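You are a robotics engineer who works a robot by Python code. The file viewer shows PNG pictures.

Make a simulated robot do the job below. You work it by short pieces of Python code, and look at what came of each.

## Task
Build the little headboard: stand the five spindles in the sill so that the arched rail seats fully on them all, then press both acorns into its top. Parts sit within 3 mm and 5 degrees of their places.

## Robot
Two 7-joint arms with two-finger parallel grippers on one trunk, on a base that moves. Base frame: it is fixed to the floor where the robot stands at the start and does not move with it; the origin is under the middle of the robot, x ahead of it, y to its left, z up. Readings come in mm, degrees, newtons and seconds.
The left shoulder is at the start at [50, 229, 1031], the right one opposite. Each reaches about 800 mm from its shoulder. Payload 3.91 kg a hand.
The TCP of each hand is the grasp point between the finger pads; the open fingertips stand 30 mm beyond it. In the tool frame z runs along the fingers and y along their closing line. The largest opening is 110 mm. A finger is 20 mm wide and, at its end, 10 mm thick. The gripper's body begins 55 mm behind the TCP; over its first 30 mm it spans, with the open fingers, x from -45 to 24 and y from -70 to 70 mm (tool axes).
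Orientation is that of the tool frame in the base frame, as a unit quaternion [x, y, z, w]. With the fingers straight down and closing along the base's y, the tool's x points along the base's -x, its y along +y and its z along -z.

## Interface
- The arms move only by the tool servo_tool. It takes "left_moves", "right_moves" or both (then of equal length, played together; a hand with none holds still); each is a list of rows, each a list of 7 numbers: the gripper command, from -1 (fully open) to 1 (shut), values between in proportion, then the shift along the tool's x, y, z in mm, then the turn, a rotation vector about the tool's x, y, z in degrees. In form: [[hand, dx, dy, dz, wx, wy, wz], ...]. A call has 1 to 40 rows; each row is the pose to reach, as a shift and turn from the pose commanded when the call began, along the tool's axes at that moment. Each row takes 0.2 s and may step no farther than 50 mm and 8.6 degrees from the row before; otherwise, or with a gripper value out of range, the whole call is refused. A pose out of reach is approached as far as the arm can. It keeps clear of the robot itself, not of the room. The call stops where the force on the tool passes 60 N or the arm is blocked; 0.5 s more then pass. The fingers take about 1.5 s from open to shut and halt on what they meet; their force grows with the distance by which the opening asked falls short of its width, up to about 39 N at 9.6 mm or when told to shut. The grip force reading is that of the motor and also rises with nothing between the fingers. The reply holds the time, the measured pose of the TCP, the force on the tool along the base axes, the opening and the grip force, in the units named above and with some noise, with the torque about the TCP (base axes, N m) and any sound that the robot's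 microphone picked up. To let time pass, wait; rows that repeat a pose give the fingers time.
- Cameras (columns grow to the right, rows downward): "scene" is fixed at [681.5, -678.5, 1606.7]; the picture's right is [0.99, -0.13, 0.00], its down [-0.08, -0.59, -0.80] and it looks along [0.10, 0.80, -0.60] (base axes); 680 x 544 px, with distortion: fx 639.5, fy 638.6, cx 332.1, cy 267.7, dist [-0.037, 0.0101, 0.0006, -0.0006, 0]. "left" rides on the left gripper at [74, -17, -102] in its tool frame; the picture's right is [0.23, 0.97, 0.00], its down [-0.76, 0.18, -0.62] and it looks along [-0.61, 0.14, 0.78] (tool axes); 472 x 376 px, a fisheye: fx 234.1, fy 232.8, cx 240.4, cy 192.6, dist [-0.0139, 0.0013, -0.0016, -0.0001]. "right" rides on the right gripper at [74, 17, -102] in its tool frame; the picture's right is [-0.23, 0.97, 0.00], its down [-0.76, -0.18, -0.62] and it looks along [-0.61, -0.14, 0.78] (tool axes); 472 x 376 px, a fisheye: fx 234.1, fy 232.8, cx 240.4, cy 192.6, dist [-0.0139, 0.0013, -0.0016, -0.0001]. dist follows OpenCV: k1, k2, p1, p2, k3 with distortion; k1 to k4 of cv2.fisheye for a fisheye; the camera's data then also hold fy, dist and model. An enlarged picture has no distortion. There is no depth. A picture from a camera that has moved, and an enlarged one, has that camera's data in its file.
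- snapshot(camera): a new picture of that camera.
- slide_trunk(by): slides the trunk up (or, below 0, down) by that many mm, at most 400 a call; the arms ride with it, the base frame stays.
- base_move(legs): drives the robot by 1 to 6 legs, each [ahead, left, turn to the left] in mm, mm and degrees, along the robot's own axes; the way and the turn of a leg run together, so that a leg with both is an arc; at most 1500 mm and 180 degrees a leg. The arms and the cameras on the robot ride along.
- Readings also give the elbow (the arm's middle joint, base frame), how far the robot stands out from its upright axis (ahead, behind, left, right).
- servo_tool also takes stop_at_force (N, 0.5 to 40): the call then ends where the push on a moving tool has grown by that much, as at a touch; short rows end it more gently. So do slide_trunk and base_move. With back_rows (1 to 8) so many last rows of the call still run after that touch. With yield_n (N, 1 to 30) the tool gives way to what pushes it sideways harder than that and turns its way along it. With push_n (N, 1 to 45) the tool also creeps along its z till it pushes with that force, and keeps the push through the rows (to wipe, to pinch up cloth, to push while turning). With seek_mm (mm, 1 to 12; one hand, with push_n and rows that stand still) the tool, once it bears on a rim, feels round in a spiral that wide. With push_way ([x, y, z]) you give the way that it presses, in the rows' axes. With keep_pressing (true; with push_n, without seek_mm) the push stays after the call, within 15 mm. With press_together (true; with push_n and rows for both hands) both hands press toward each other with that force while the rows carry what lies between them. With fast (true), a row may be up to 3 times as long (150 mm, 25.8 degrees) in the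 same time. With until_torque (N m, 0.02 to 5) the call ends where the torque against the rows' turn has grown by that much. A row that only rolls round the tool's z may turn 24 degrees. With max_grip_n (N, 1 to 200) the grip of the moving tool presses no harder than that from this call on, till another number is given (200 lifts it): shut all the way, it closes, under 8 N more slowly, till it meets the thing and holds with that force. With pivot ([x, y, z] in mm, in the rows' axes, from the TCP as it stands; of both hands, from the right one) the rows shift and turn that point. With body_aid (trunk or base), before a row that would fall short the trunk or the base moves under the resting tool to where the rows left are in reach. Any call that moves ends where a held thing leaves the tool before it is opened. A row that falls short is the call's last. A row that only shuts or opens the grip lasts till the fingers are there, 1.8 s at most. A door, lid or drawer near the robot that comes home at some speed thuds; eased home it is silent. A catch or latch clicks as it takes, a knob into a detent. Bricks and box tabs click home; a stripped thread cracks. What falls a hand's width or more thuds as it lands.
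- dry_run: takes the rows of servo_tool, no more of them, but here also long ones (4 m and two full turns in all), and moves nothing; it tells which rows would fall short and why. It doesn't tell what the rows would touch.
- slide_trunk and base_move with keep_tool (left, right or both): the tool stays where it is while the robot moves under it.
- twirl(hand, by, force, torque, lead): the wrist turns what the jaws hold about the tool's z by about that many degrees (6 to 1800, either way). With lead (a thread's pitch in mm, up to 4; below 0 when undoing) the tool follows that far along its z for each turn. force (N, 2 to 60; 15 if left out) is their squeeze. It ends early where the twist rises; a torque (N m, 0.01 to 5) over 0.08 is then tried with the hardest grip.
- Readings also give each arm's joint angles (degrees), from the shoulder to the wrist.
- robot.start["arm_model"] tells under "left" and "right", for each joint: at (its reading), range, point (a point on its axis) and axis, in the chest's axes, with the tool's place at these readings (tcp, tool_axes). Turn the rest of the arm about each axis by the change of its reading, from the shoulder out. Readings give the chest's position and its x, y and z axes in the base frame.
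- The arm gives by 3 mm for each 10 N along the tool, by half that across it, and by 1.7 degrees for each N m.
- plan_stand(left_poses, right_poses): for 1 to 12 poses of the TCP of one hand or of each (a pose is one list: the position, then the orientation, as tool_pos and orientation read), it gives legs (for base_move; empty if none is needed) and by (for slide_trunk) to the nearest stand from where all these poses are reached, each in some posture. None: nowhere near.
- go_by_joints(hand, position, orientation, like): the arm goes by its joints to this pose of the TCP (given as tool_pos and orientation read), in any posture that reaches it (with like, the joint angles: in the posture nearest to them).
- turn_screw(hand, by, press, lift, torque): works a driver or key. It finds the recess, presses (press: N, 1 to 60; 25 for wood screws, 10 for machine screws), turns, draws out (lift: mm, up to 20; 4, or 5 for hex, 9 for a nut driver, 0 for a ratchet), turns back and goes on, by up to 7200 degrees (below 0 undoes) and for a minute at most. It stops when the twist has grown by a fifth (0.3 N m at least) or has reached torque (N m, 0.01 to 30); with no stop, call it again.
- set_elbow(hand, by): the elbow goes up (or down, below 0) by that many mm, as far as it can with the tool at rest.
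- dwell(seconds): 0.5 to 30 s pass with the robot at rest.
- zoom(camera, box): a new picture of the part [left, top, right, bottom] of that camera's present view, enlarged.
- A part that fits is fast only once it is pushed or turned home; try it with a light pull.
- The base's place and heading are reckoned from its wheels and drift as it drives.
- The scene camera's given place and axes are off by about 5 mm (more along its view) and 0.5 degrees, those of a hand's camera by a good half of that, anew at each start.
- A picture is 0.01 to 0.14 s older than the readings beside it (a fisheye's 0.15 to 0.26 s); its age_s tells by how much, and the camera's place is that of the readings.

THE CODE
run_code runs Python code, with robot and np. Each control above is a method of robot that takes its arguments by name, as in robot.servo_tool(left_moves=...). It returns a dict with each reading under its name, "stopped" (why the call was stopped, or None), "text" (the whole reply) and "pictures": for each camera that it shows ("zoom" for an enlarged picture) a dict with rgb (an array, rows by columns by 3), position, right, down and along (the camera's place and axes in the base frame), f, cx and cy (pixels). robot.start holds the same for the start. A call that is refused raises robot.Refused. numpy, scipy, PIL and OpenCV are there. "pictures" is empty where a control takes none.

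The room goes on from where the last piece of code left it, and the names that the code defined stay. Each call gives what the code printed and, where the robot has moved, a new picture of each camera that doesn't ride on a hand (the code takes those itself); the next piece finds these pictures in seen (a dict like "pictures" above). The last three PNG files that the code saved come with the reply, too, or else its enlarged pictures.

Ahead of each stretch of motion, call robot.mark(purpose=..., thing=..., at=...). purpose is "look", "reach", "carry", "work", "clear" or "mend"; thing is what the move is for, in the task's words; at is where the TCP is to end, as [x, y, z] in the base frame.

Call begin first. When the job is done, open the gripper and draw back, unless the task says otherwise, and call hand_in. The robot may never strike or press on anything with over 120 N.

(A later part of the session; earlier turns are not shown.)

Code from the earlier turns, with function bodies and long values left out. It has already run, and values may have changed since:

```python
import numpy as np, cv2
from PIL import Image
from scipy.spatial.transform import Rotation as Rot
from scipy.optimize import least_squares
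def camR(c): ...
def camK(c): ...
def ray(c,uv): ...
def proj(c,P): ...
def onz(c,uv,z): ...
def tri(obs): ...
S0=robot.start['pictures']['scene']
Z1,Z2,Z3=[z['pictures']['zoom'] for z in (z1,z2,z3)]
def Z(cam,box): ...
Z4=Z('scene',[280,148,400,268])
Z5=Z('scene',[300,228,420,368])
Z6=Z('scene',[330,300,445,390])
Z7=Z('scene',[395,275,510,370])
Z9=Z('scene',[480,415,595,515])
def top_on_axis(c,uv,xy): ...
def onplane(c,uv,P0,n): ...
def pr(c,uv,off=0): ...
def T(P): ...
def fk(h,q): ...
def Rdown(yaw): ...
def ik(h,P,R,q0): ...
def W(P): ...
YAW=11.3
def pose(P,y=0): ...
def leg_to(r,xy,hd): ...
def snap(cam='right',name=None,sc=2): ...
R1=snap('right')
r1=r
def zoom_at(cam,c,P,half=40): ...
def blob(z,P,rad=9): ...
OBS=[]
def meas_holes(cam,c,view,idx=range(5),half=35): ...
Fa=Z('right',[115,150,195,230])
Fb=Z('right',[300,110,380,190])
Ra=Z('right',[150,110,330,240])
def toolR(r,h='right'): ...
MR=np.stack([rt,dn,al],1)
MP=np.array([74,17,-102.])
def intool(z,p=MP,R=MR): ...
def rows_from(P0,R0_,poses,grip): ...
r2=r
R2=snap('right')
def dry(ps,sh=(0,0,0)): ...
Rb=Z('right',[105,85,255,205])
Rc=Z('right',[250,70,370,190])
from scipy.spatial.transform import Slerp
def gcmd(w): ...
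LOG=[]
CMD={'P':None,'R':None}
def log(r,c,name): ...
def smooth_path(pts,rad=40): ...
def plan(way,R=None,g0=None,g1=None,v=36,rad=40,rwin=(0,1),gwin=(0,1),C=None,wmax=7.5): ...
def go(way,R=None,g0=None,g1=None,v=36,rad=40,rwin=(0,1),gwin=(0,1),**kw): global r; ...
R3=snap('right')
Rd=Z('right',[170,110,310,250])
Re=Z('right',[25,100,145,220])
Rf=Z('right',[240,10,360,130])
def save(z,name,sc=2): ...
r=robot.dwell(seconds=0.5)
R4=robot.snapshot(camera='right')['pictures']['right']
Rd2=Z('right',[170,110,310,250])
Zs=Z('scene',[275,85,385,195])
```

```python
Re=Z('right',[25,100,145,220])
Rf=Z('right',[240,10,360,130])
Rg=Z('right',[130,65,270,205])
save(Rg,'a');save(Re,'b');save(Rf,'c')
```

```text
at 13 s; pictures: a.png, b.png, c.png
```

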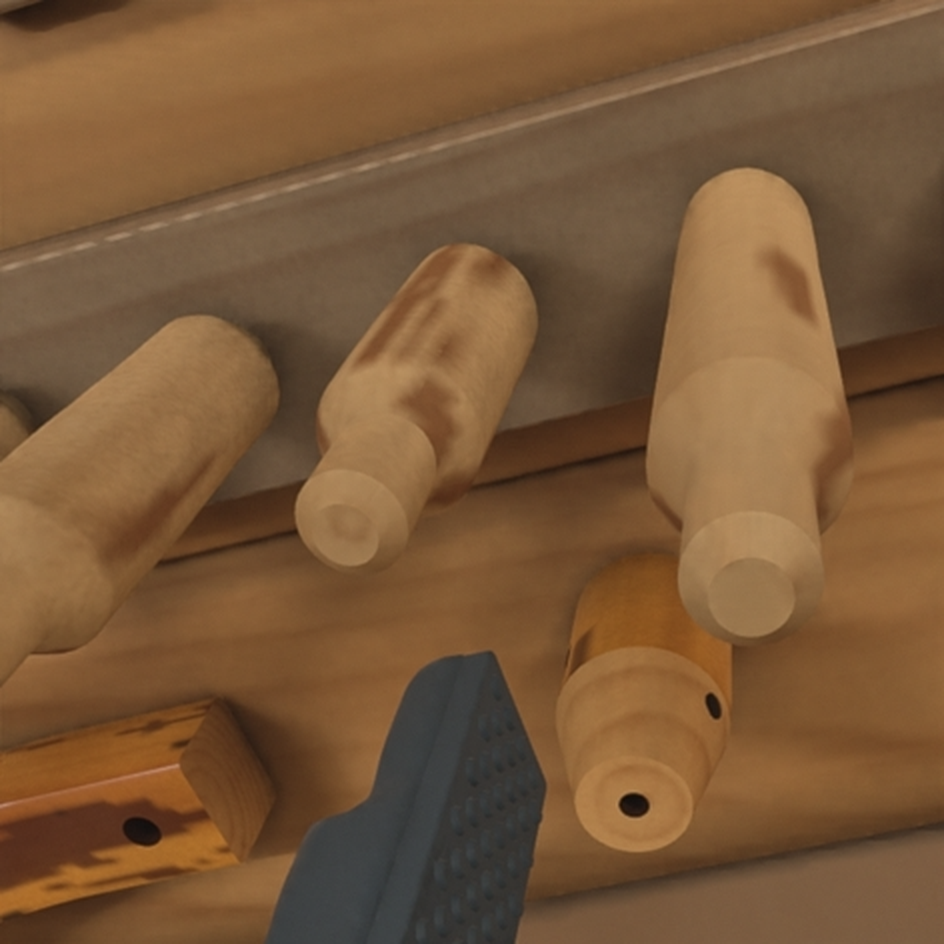

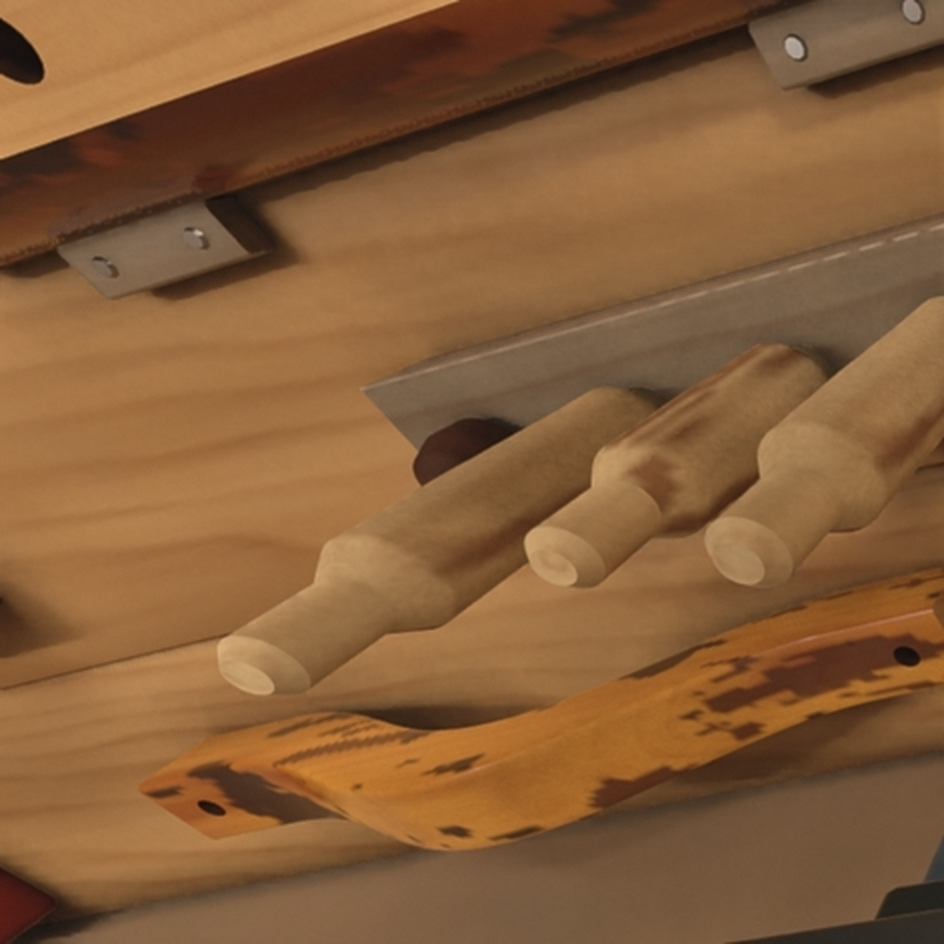

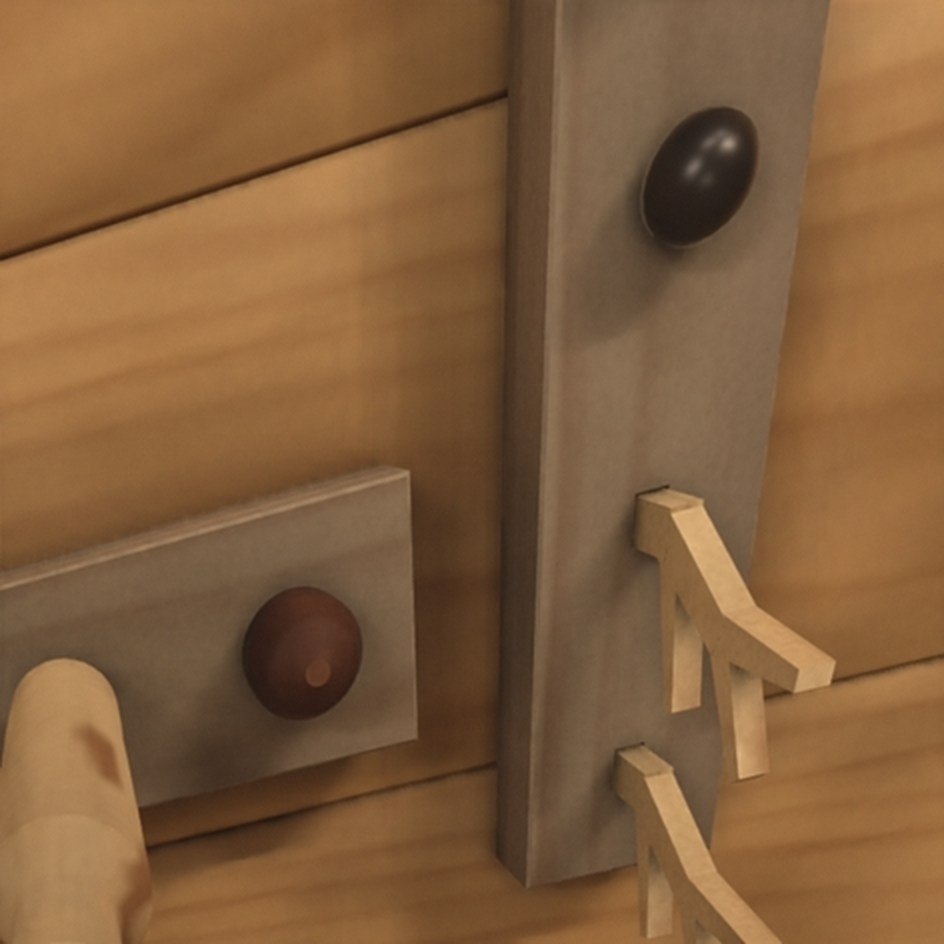

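```python
OBS=[o for o in OBS if o[0] not in('R3','L1') and not (o[0]=='R4' and o[1] in('H1','H2'))]
def add(view,z,sc=1,**pts):
    for k,uv in pts.items(): OBS.append((view,k,z,(np.array(uv,float)+.5)/sc-.5))
add('S',Z4,s5=(478,453),s4=(409,409),s3=(349,262),s2=(295,232),s1=(244,41),head=(536,332),c3=(116,328))
add('S',Z6,a0=(307,218),c1=(232,421),c2=(458,367))
add('S',Z7,rA=(171.5,117)); add('S',Z9,rB=(412.5,314)); add('S',Z1,ball=(152,138.5))
add('R1',Ra,s4=(173,299),s3=(290,307),s2=(408,257),head=(401,313.5),rA=(197,314))
add('R1',Fa,s5=(323,393),c1=(147,59)); add('R1',Fb,a1=(352,171),c3=(415,24),c4=(387,192))
add('R2',Rb,s5=(115,369),s4=(263,310),s3=(397,307),a0=(102,257),c1=(54,209),c2=(108,294),rA=(330,363))
add('R2',Rc,s2=(107,308),a1=(361,146),head=(125,431),c3=(410,31),c4=(393,178))
add('R4',Rg,2,s1=(751.5,597.5),s2=(348.5,536),head=(634,804.5),rA=(142,831))
add('R4',Re,2,s5=(248,676),s4=(554,566),s3=(738,562),rB=(211,807.5),c1=(362,389))
add('R4',Rf,2,a1=(317,673),c3=(409,472),c4=(417,738),ball=(699,178))
VIEWS={'R1':(r1,R1,3.),'R2':(r2,R2,1.),'R4':(r,R4,1.)}
# finger corners in the hand camera: (zoom, uv, sign x, sign y, opening)
h2=lambda uv:(np.array(uv,float)+.5)/2-.5
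FING=[(Fa,(259,98),1,-1,110.1),(Fa,(321.5,212),-1,-1,110.1),(Fb,(121.5,161),1,1,110.1),(Fb,(121,287),-1,1,110.1),(Rd2,h2((177,315)),1,-1,53.8),(Rd2,h2((239,467)),-1,-1,53.8),(Rd2,h2((728,197)),1,1,53.8)]
SF=[('R4',Zs,(np.array((365,431))+.5)/1.5-.5,1,1,53.8)]
def unit(v): return v/np.linalg.norm(v)
def rv(x): return Rot.from_rotvec(np.radians(x)).as_matrix()
def BA(verbose=True):
    global PT,POSE,MOUNT,SCN,FG
    names=sorted({o[1] for o in OBS if len({p[0] for p in OBS if p[1]==o[1]})>1}); vs=list(VIEWS)
    ob=[(o[0],names.index(o[1]),camR(o[2]).T@ray(o[2],o[3])) for o in OBS if o[1] in names]
    fo=[(camR(z).T@ray(z,uv),a,b,w) for z,uv,a,b,w in FING]; so=[(v,camR(z).T@ray(z,uv),a,b,w) for v,z,uv,a,b,w in SF]
    P0=np.array([tri([(o[2],o[3]) for o in OBS if o[1]==k])[0] for k in names])
    base={}
    for v in vs:
        rr,c,_=VIEWS[v]; Rc_=Rot.from_matrix(camR(c)@MR.T); Rt=Rot.concatenate([Rc_,Rot.from_quat(rr['right_orientation'])]).mean().as_matrix()
        base[v]=((c['position']-Rt@MP+np.array(rr['right_tool_pos']))/2,Rt)
    RS=Rot.from_matrix(camR(S0)).as_matrix()
    def un(x):
        m=(MP+x[0:3],rv(x[3:6])@MR); s=(S0['position']+x[6:9],rv(x[9:12])@RS); fg=np.array([9.5,0,30])+x[12:15]
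        po={v:(base[v][0]+x[15+6*i:18+6*i],rv(x[18+6*i:21+6*i])@base[v][1]) for i,v in enumerate(vs)}
        return m,s,fg,po,x[15+6*len(vs):].reshape(-1,3)
    def f(x):
        m,s,fg,po,P=un(x); cams={'S':s}; res=[]
        for v in vs: cams[v]=(po[v][0]+po[v][1]@m[0],po[v][1]@m[1])
        for v,i,d in ob: res.append((unit(cams[v][1].T@(P[i]-cams[v][0]))-unit(d))/(0.0003 if v=='S' else 0.001))
        for d,a,b,w in fo: res.append((unit(m[1].T@(np.array([a*fg[0],b*(w/2+fg[1]),fg[2]])-m[0]))-unit(d))/0.001)
        for v,d,a,b,w in so: res.append((unit(s[1].T@(po[v][0]+po[v][1]@np.array([a*fg[0],b*(w/2+fg[1]),fg[2]])-s[0]))-unit(d))/0.0005)
        res+=[x[0:3]/3,x[3:6]/.3,x[6:9]/8,x[9:12]/.5,x[12:15]/[1,1,.7]]
        for i,v in enumerate(vs): k=VIEWS[v][2]; res+=[x[15+6*i:18+6*i]/[.6*k,.6*k,.6],x[18+6*i:21+6*i]/[.08,.08,.08*k]]
        hz=np.array([P[names.index('H%d'%i)][2] for i in range(5)]); res.append((hz-hz.mean())/.2)
        cz=np.array([P[names.index('c%d'%i)][2] for i in range(1,5)]); res.append((cz-cz.mean())/.4)
        return np.concatenate(res)
    s_=least_squares(f,np.r_[np.zeros(15+6*len(vs)),P0.ravel()],loss='soft_l1',x_scale='jac')
    MOUNT,SCN,FG,POSE,P=un(s_.x); PT=dict(zip(names,P))
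    if verbose:
        print('rms',np.sqrt(np.mean(s_.fun**2)),'mount',s_.x[:6],'scene',s_.x[6:12],'fg',FG)
        for i,v in enumerate(vs): print(v,s_.x[15+6*i:21+6*i],T(POSE[v][0]))
        for k in names: print(k,T(PT[k]))
        e=np.linalg.norm(s_.fun[:3*len(ob)].reshape(-1,3),axis=1); print([(ob[i][0],names[ob[i][1]],round(e[i],1)) for i in np.argsort(-e)[:5]])
BA()
```

```text
rms 0.9589705805305454 mount [-0.34 -0.38  0.99 -0.39 -0.11 -0.19] scene [ 1.02 -5.01  5.78 -0.24 -0.2   0.52] fg [ 9.63  0.96 29.98]
R1 [-1.79  0.52  0.51  0.03  0.12  0.11] [ 733.13  128.46 1140.55]
R2 [-0.01  0.41 -0.28  0.   -0.03  0.02] [ 806.02  157.67 1139.7 ]
R4 [ 0.15 -0.47 -0.17  0.01 -0.04 -0.03] [ 862.58  269.75 1088.58]
H0 [ 717.   -211.13  847.35]
H1 [ 716.16 -116.59  847.34]
H2 [715.36 -22.01 847.34]
H3 [714.58  72.66 847.31]
H4 [713.83 167.28 847.3 ]
a0 [863.83 -78.16 875.14]
a1 [860.84 339.61 876.01]
ball [783.53 440.16 845.09]
c1 [ 829.98 -112.78  838.  ]
c2 [ 898.86 -112.9   838.04]
c3 [825.73 374.39 838.04]
c4 [894.72 375.12 838.14]
head [980.39 211.06 905.2 ]
rA [994.23  32.46 844.37]
rB [1000.7  -385.53  844.9 ]
s1 [ 862.02  270.37 1040.15]
s2 [862.4  200.92 984.45]
s3 [ 862.36  130.69 1010.34]
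s4 [863.23  60.9  984.6 ]
s5 [ 864.24   -8.72 1010.58]
[('R2', 'a0', np.float64(13.4)), ('R1', 's4', np.float64(4.2)), ('R1', 's3', np.float64(2.2)), ('R2', 'c4', np.float64(1.5)), ('R4', 's5', np.float64(1.3))]
at 13 s; pictures: none, as the robot has not moved
```

```python
OBS=[o for o in OBS if (o[0],o[1]) not in (('R2','a0'),('R1','s4'))]
def setcam(z,p,R):
    c=dict(z);c['position']=np.array(p);c['right'],c['down'],c['along']=np.array(R).T;return c
def SC(z): return setcam(z,*SCN)
def HC(z,v): P,R=POSE[v] if isinstance(v,str) else v; return setcam(z,P+R@MOUNT[0],R@MOUNT[1])
for k,c,uv in [('s5',Z6,(214,160)),('s4',Z5,(312,287)),('s3',Z5,(263,203)),('s2',Z5,(219,126)),('s1',Z4,(244,427))]: print(k,T(onz(SC(c),uv,838)),T(PT[k]))
Zt=Z('scene',[340,238,400,298]); Zu=Z('scene',[345,295,415,365])
def overlay(z,cam,circles,name,sc=1.5,pts=()):
    im=np.array(Image.fromarray(z['rgb']).resize((int(z['rgb'].shape[1]*sc),int(z['rgb'].shape[0]*sc)),Image.LANCZOS))
    for C_,rad in circles:
        a=np.linspace(0,2*np.pi,40,endpoint=False); uv=(proj(cam,C_+rad*np.c_[np.cos(a),np.sin(a),0*a])+.5)*sc-.5
        for p in uv: cv2.circle(im,(int(round(p[0]*8)),int(round(p[1]*8))),6,(0,255,255),-1,cv2.LINE_AA,3)
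    for P in pts:
        p=(proj(cam,P)+.5)*sc-.5; cv2.circle(im,(int(round(p[0]*8)),int(round(p[1]*8))),10,(0,255,0),-1,cv2.LINE_AA,3)
    Image.fromarray(im).save(name+'.png')
ez=np.array([0,0,1.])
P=PT['s5'];Pa=PT['a0']
cs=[(P,5.3),(P-4*ez,9),(P-34*ez,9),(P-44*ez,15),(np.r_[P[:2],852],15),(np.r_[P[:2],838],9),(Pa,3),(Pa-16*ez,15),(Pa-30*ez,15)]
overlay(Zt,SC(Zt),cs,'a');overlay(Zu,SC(Zu),cs,'b')
P=PT['s1'];overlay(Rg,HC(Rg,'R4'),[(P,5.3),(P-4*ez,9),(P-34*ez,9),(P-44*ez,15),(np.r_[P[:2],852],15)],'c',2)
```

```text
s5 [863.42  -8.79 838.  ] [ 864.24   -8.72 1010.58]
s4 [863.35  62.86 838.  ] [863.23  60.9  984.6 ]
s3 [861.93 132.91 838.  ] [ 862.36  130.69 1010.34]
s2 [860.98 202.6  838.  ] [862.4  200.92 984.45]
s1 [860.86 272.46 838.  ] [ 862.02  270.37 1040.15]
at 13 s; pictures: a.png, b.png, c.png
```

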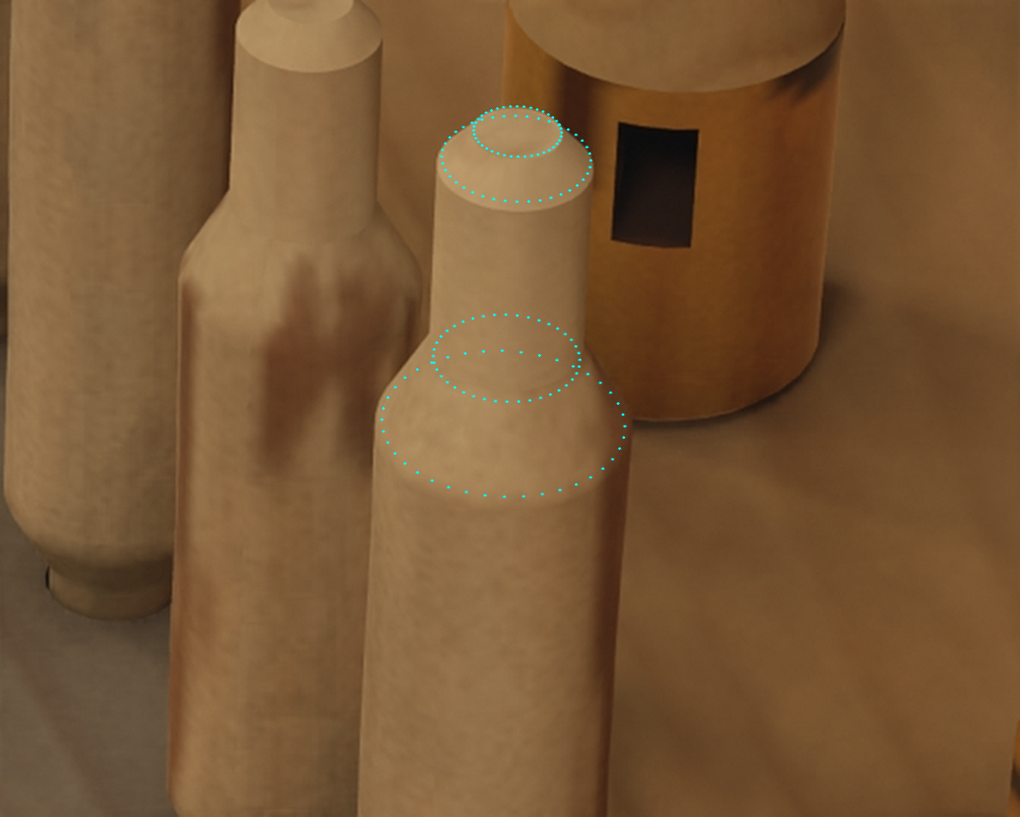

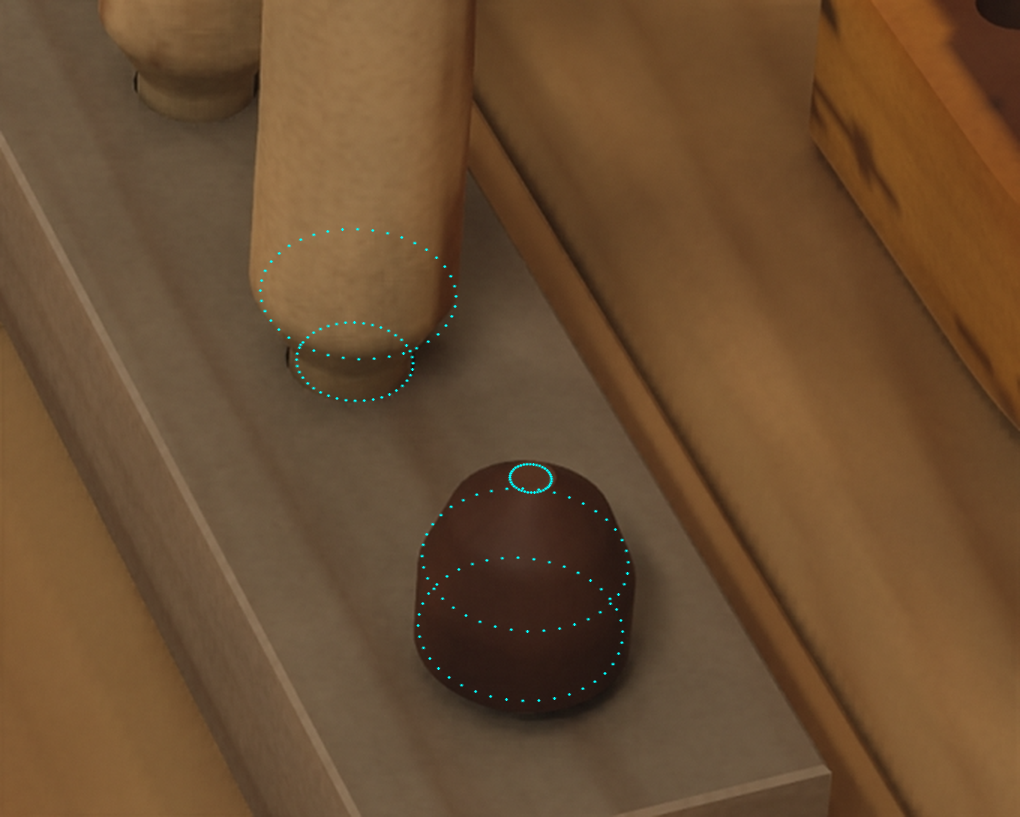

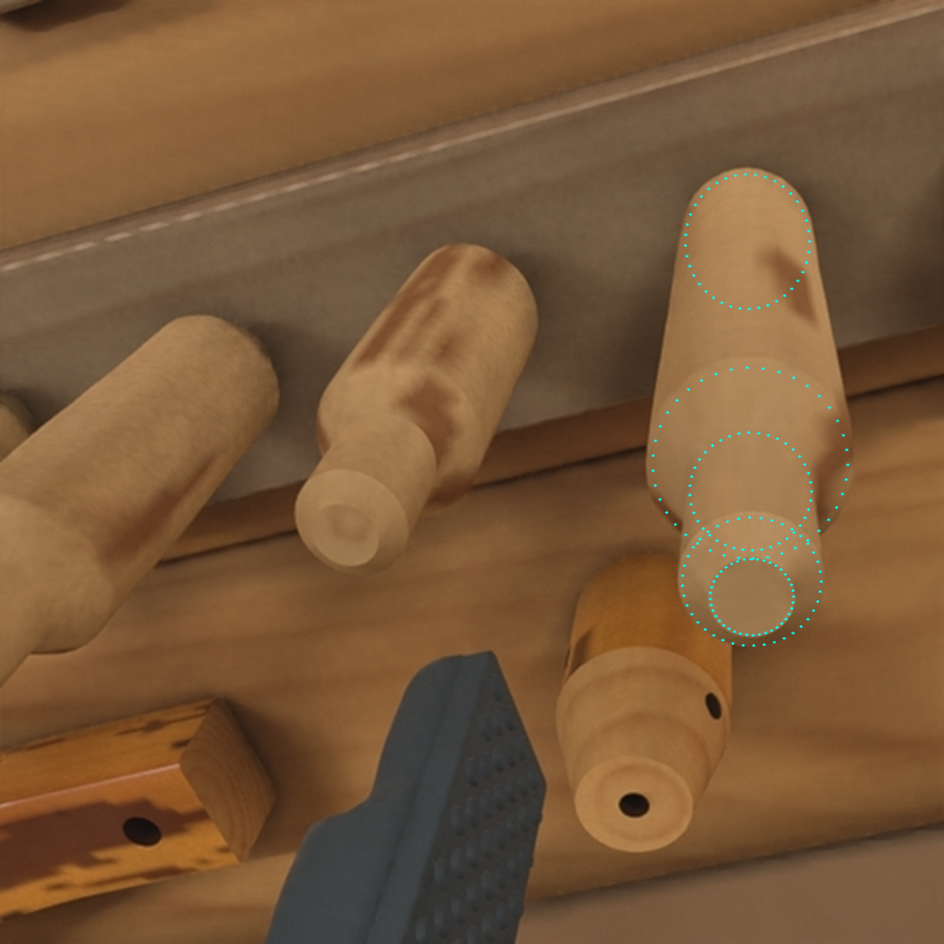

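```python
def go(way,R=None,g0=None,g1=None,v=36,rad=40,rwin=(0,1),gwin=(0,1),tail=(),pre=(),**kw):
    global r
    rows,(P,Rr)=plan(way,R,g0,g1,v,rad,rwin,gwin)
    rows=[[float(g),0,0,0,0,0,0] for g in pre]+rows+[[float(g)]+rows[-1][1:] for g in tail]
    r=robot.servo_tool(right_moves=rows,**kw)
    if r['stopped']: CMD['P']=np.array(r['right_tool_pos']);CMD['R']=toolR(r); print('STOP',r['stopped'])
    else: CMD['P'],CMD['R']=P,Rr
    return r
def view(name):
    c=robot.snapshot(camera='right')['pictures']['right']; log(r,c,name); return c
robot.mark(purpose='reach',thing='tall spindle',at=list(W((862,270.5,992))))
go([(862.3,269.5,992)],g0=gcmd(54),g1=gcmd(44),v=30,tail=[1])
c=view('g1'); print(r['right_moment'])
```

```text
g1 t 15.1 tcp [862.92 270.97 991.9 ] camtcp [861.22 268.92 990.86] cmd [862.3 269.5 992. ] rot [0.11 0.24 0.01] F [0.24 0.67 0.2 ] w 30.4 38.5 stop None
[0.02, -0.03, 0.03]
at 15 s; pictures: scene
```

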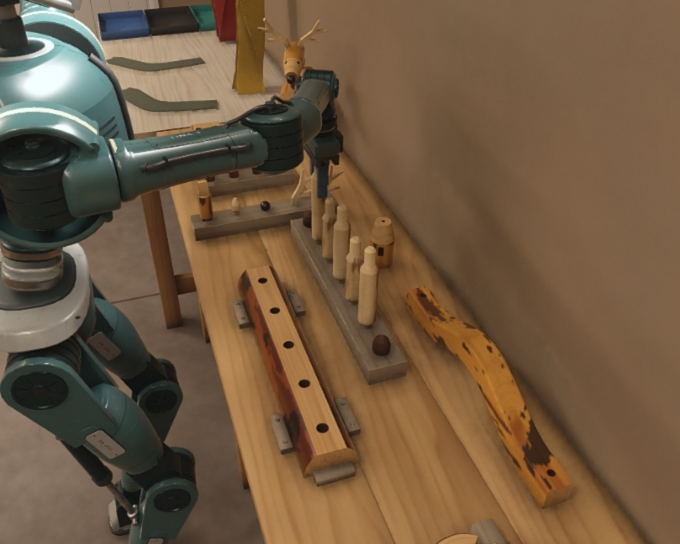

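```python
robot.mark(purpose='carry',thing='tall spindle',at=list(W((715.4,-22,1000))))
go([(862.3,269.5,1066),(770,215,1066),(715.6,-22.3,1050)],g0=1,v=40,rad=[32,70],tail=[1,1])
R5=view('R5'); r5=r; print(r['right_joint angles'],T(r['right_elbow']))
HO=[PT['H%d'%i] for i in range(5)]
meas_holes('right',R5,'R5',idx=[0,1,3,4],half=35)
VIEWS['R5']=(r,R5,1.)
snap('right')
Zs=zoom_at('scene',SC(S0),W((715,-22,900)),55); Rh=Z('right',[170,40,310,180]); save(Zs,'a',1.5);save(Rh,'b')
```

```text
R5 t 18.2 tcp [ 715.87  -20.47 1050.9 ] camtcp [ 715.17  -22.09 1050.15] cmd [ 715.6  -22.3 1050. ] rot [ 0.14  0.24 -0.01] F [-0.53  0.41 -0.5 ] w 30.3 39.9 stop None
[98.1, 55.5, -97.0, 127.2, -86.2, 87.0, -108.8] [ 606.09 -298.85 1257.2 ]
R5 0 [ 714.57 -216.14  847.35] 9.4 0.11
R5 1 [ 713.99 -120.95  847.34] 9.42 0.07
R5 3 [712.98  68.2  847.31] 9.35 0.08
R5 4 [712.46 162.1  847.3 ] 9.29 0.1
at 18 s; pictures: scene, right.png, a.png, b.png
```

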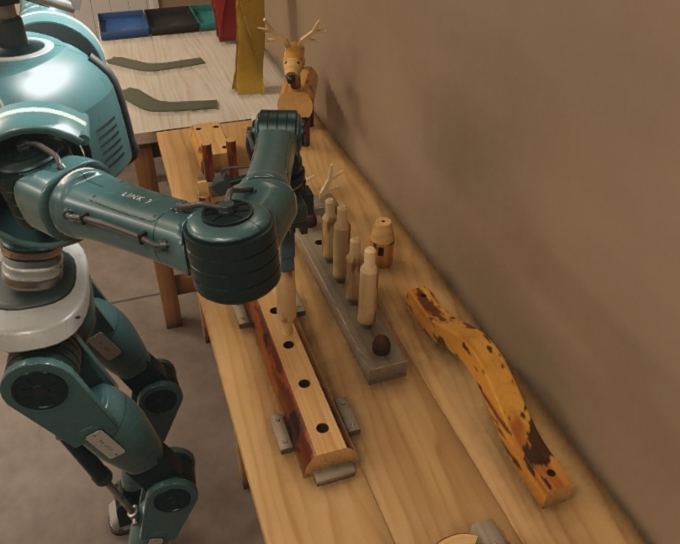

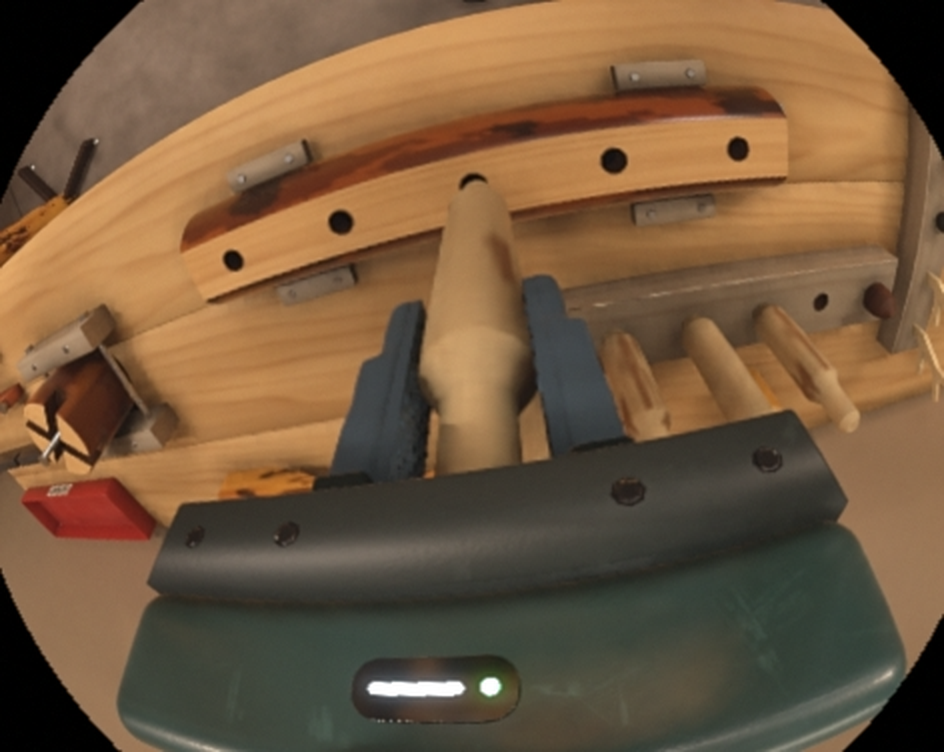

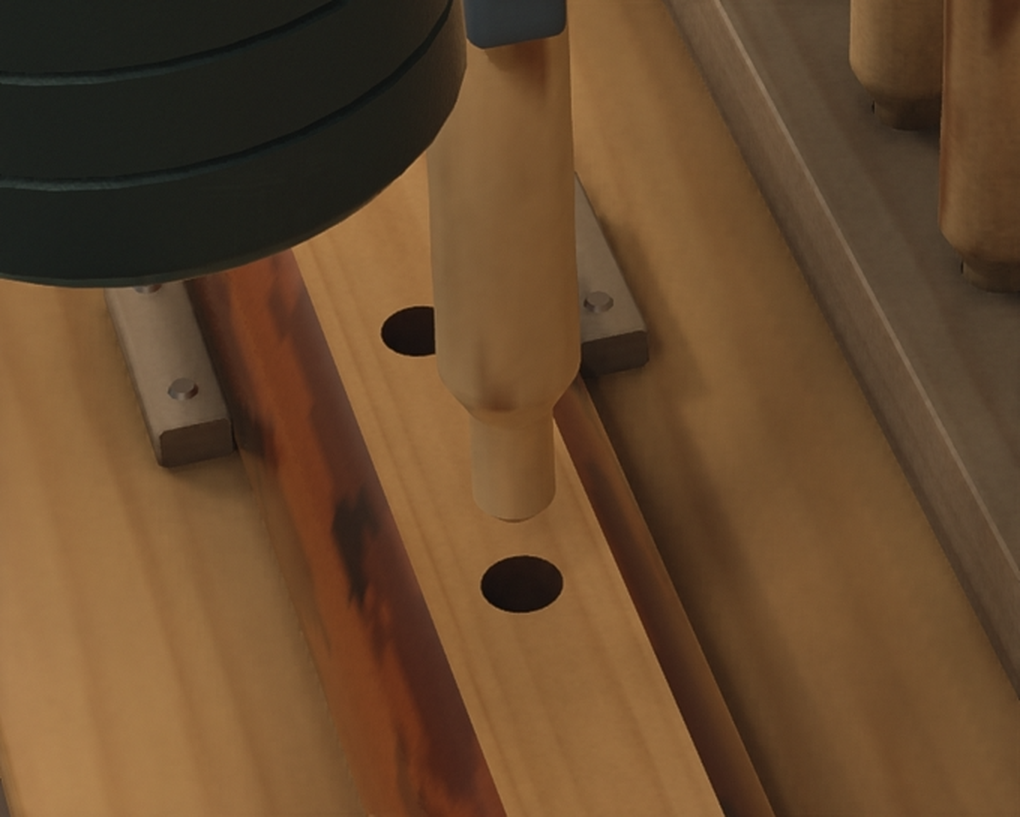

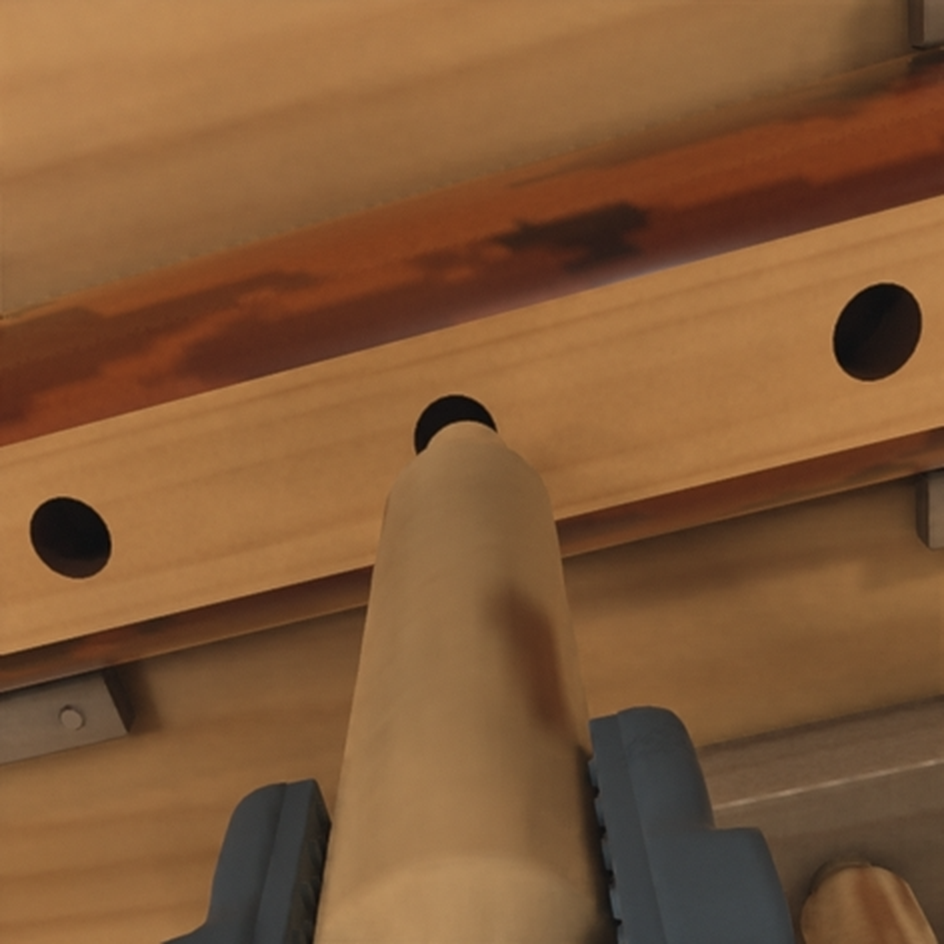

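```python
BA()
def fit_circ(obs,P0,rad):
    # obs: list of (cam,[uv on the rim of a level circle])
    def f(P):
        return np.concatenate([[np.linalg.norm(onz(c,uv,P[2])[:2]-P[:2])-rad for uv in uvs] for c,uvs in obs])
    s=least_squares(f,P0); return s.x,np.abs(s.fun).max()
dsc=lambda uvs,sc:[(np.array(uv,float)+.5)/sc-.5 for uv in uvs]
P,e=fit_circ([(SC(Zs),dsc([(473,492),(485,512),(514,520),(543,510),(555,488)],1.5)),(HC(Rh,'R5'),dsc([(430,443),(444,427),(466,421),(488,427),(503,443)],2))],W((715,-20,872)),9.2)
print(T(P),e,T(P-PT['H2']))
overlay(Zs,SC(Zs),[(P,9.2),(PT['H2'],9.3),(P+39*ez,15.8)],'a');overlay(Rh,HC(Rh,'R5'),[(P,9.2),(PT['H2'],9.3),(P+39*ez,15.8),(POSE['R5'][0]+4*ez,15.8)],'b',2)
```

```text
rms 0.4022217796242865 mount [-0.18 -0.45  0.8  -0.42 -0.13 -0.21] scene [  0.53 -10.83   8.77  -0.27  -0.24   0.53] fg [ 9.65  1.03 30.  ]
R1 [-2.43 -0.18  0.36  0.02  0.08  0.1 ] [ 732.36  127.9  1140.4 ]
R2 [-0.04  0.04 -0.28 -0.02 -0.02  0.01] [ 805.92  157.32 1139.69]
R4 [ 0.2  -0.29 -0.33  0.01 -0.05 -0.03] [ 862.67  269.91 1088.43]
R5 [0.01 0.32 0.21 0.02 0.   0.01] [ 715.54  -20.99 1050.71]
H0 [ 716.74 -213.46  845.38]
H1 [ 715.87 -118.4   845.38]
H2 [715.06 -23.34 845.38]
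H3 [714.27  71.78 845.36]
H4 [713.49 166.87 845.34]
a1 [861.26 340.19 874.28]
ball [783.49 441.31 843.1 ]
c1 [ 830.36 -114.58  836.04]
c2 [ 899.66 -114.7   836.1 ]
c3 [825.96 375.16 836.08]
c4 [895.35 375.93 836.19]
head [981.46 210.95 903.74]
rA [995.48  31.43 842.53]
rB [1002.34 -388.82  842.97]
s1 [ 862.33  270.48 1039.51]
s2 [862.76 200.72 983.44]
s3 [ 862.74  130.15 1009.47]
s4 [863.74  60.12 983.7 ]
s5 [ 864.66   -9.94 1009.65]
[('R1', 's3', np.float64(2.8)), ('R2', 'c4', np.float64(1.5)), ('R4', 's2', np.float64(1.5)), ('R4', 's5', np.float64(1.2)), ('R1', 's2', np.float64(1.2))]
[714.89 -20.63 871.96] 0.5662045191482417 [-0.17  2.71 26.58]
at 18 s; pictures: a.png, b.png
```

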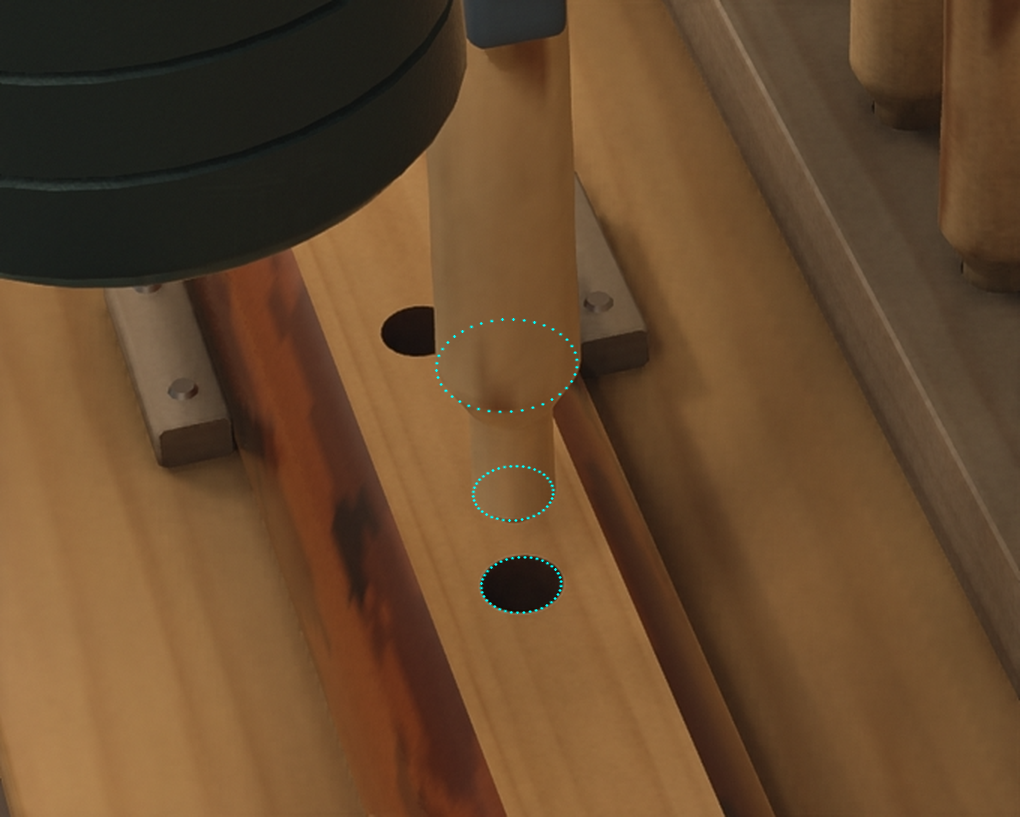

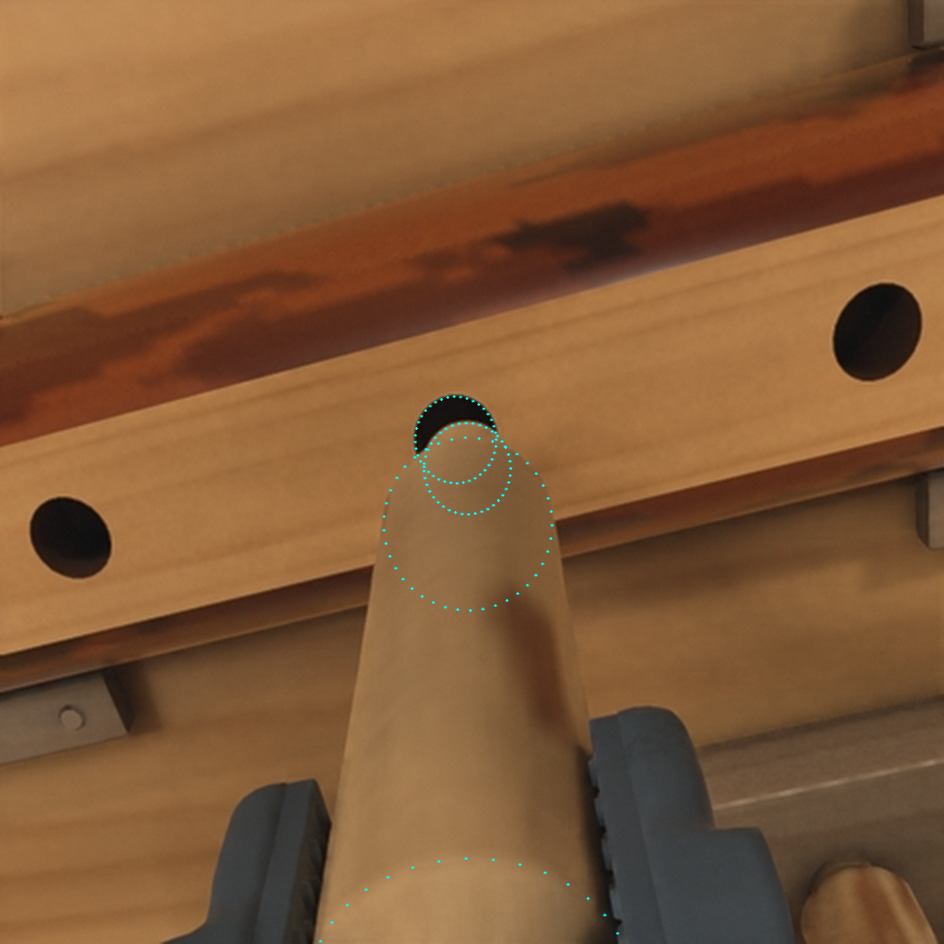

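```python
go([(715.7,-24.8,1036),(715.7,-24.8,988)],g0=1,v=15,rad=5,stop_at_force=15)
print(r['text']); c=view('i1')
Zs=zoom_at('scene',SC(S0),W((715,-22,880)),55); save(Zs,'a',1.5)
```

```text
STOP stopped in row 6 (right hand): the force on the tool changed by as much as was asked; the commanded pose now lies on the row's line, as far along as the tool got
time: 21.1
left_tool_pos: [534.9, 629.3, 1370.5]
left_orientation: [-0.098, 0.995, 0.0, 0.0]
left_ft_force: [0.7, -0.5, 0.3]
left_moment: [-0.02, -0.02, -0.04]
left_gripper_width: 110.1
left_grasp_force: 0.0
left_joint angles: [4.4, 127.1, 34.8, 100.6, -41.5, 113.4, -148.0]
left_elbow: [281.4, 712.4, 1428.3]
right_tool_pos: [707.5, 117.8, 1007.6]
right_orientation: [-0.099, 0.995, -0.001, -0.002]
right_ft_force: [0.4, 0.8, -0.5]
right_moment: [-0.02, 0.07, -0.01]
right_gripper_width: 30.3
right_grasp_force: 39.0
right_joint angles: [92.4, 55.5, -99.9, 126.8, -93.5, 82.9, -108.6]
right_elbow: [649.9, -173.6, 1234.4]
right joints allow a turn about the tool's z of: [280.0, -60.0]
trunk travel left (down, up): [-452.0, 51.0]
robot x, y, heading: [318.2, 242.4, 11.4]
stands out: [400.0, 295.0, 543.0, 535.0]
chest position: [320.7, 241.6, 1231.9]
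chest axes: [[0.9806, 0.1961, -0.0001], [-0.1961, 0.9806, 0.0001], [0.0001, -0.0001, 1.0]]
stops so far: 1
stopped in row 6 (right hand): the force on the tool changed by as much as was asked; the commanded pose now lies on the row's line, as far along as the tool got
i1 t 21.1 tcp [ 716.87  -23.12 1007.6 ] camtcp [ 715.2   -23.68 1006.26] cmd [ 716.87  -23.12 1007.6 ] rot [ 0.09 -0.06 -0.18] F [ 0.55  0.71 -0.5 ] w 30.3 39.0 stop stopped in row 6 (right hand): the force on the tool changed by as much as was asked; the commanded pose now lies on the row's line, as far along as the tool got
at 21 s; pictures: scene, a.png
```

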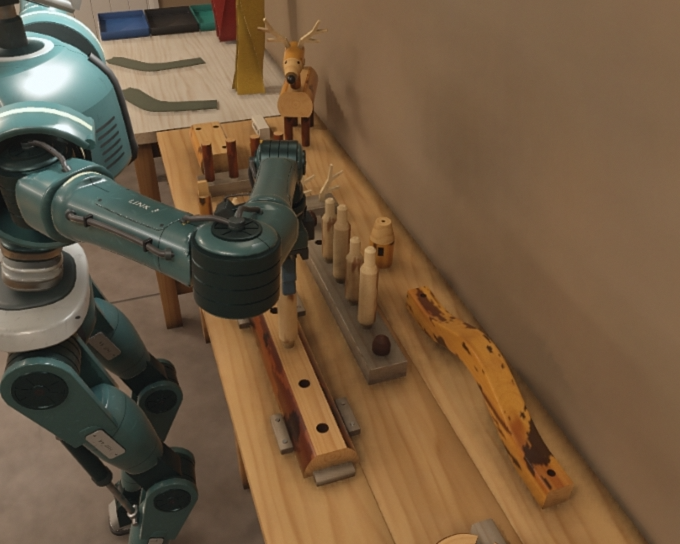

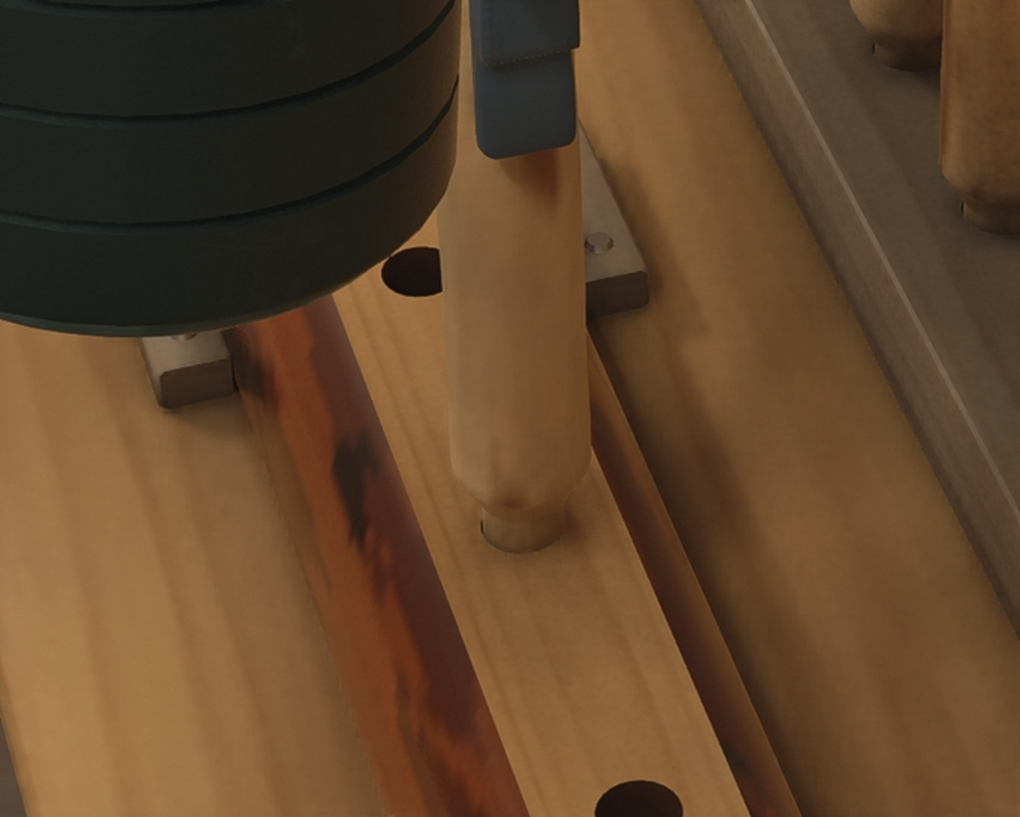

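```python
robot.mark(purpose='work',thing='tall spindle',at=list(W((715.4,-23,1000))))
def brief(r): print('\n'.join(l for l in r['text'].split('\n') if not l.startswith(('left','trunk','robot x','stands','chest','right joints','right_j','right_e','right_o'))))
r=robot.servo_tool(right_moves=[[1,0,0,0,0,0,0]]*7,push_n=40); brief(r)
c=view('p1')
Zs=zoom_at('scene',SC(S0),W((715,-22,880)),55); save(Zs,'a',1.5)
```

```text
time: 22.9
right_tool_pos: [709.2, 119.0, 995.6]
right_ft_force: [-1.4, -1.3, 34.8]
right_mean force: [-1.03, -1.44, 23.4]
right_moment: [-0.22, -0.04, -0.02]
right_gripper_width: 30.1
right_grasp_force: 39.0
stops so far: 1
p1 t 22.9 tcp [718.77 -22.27 995.6 ] camtcp [718.07 -23.33 994.64] cmd [ 716.87  -23.12 1007.6 ] rot [-0.09 -1.14 -0.06] F [-1.63 -1.   34.8 ] w 30.1 39.0 stop None
at 23 s; pictures: scene, a.png
```

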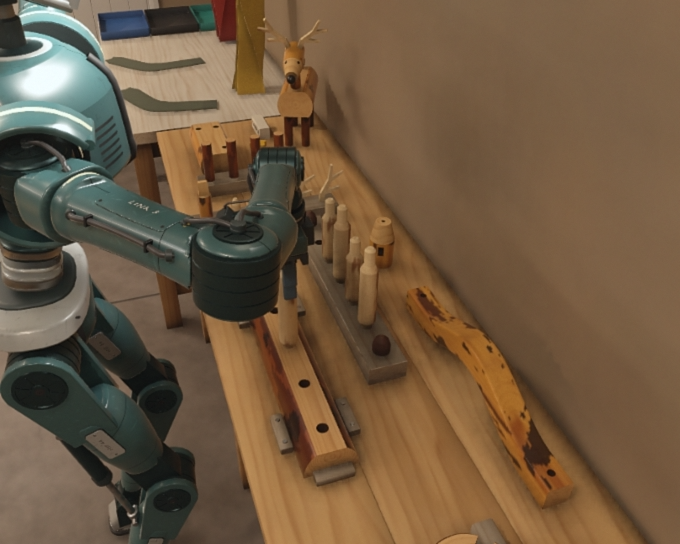

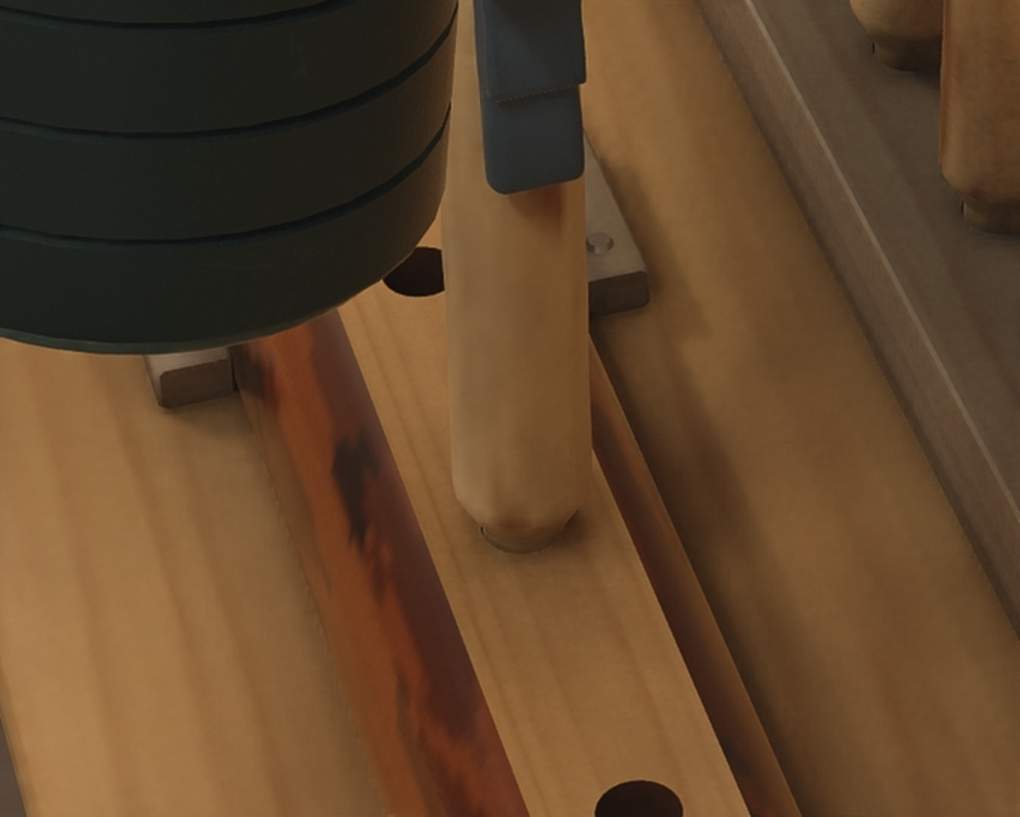

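```python
Zprev=Zs
r=robot.servo_tool(right_moves=[[1,0,0,0,0,0,0]]*4,push_n=45); brief(r)
c=view('p2')
Zs=zoom_at('scene',SC(S0),W((715,-22,880)),55)
def shift(a,b,box):
    x0,y0,x1,y1=box; A_=cv2.cvtColor(a['rgb'],cv2.COLOR_RGB2GRAY).astype(np.float32);B_=cv2.cvtColor(b['rgb'],cv2.COLOR_RGB2GRAY).astype(np.float32)
    m=cv2.matchTemplate(B_[y0-25:y1+25,x0-25:x1+25],A_[y0:y1,x0:x1],cv2.TM_CCOEFF_NORMED); j=np.unravel_index(m.argmax(),m.shape); return j[1]-25,j[0]-25,m.max()
print(shift(Zprev,Zs,(312,315,380,356)))
H=PT['H2'];overlay(Zs,SC(Zs),[(H,9.3),(H+14*ez,15.8)],'a')
Rh=Z('right',[170,70,310,240]);save(Rh,'b')
```

```text
time: 24.0
right_tool_pos: [709.8, 119.2, 992.8]
right_ft_force: [-0.8, -3.7, 43.4]
right_mean force: [-0.05, -2.38, 37.58]
right_moment: [-0.43, 0.06, -0.04]
right_gripper_width: 30.5
right_grasp_force: 39.6
stops so far: 1
p2 t 24.0 tcp [719.4  -22.19 992.8 ] camtcp [716.71 -22.61 991.8 ] cmd [ 716.87  -23.12 1007.6 ] rot [-0.52 -1.25 -0.11] F [-1.51 -3.47 43.4 ] w 30.5 39.6 stop None
(np.int64(0), np.int64(0), np.float32(0.99530655))
at 24 s; pictures: scene, a.png, b.png
```

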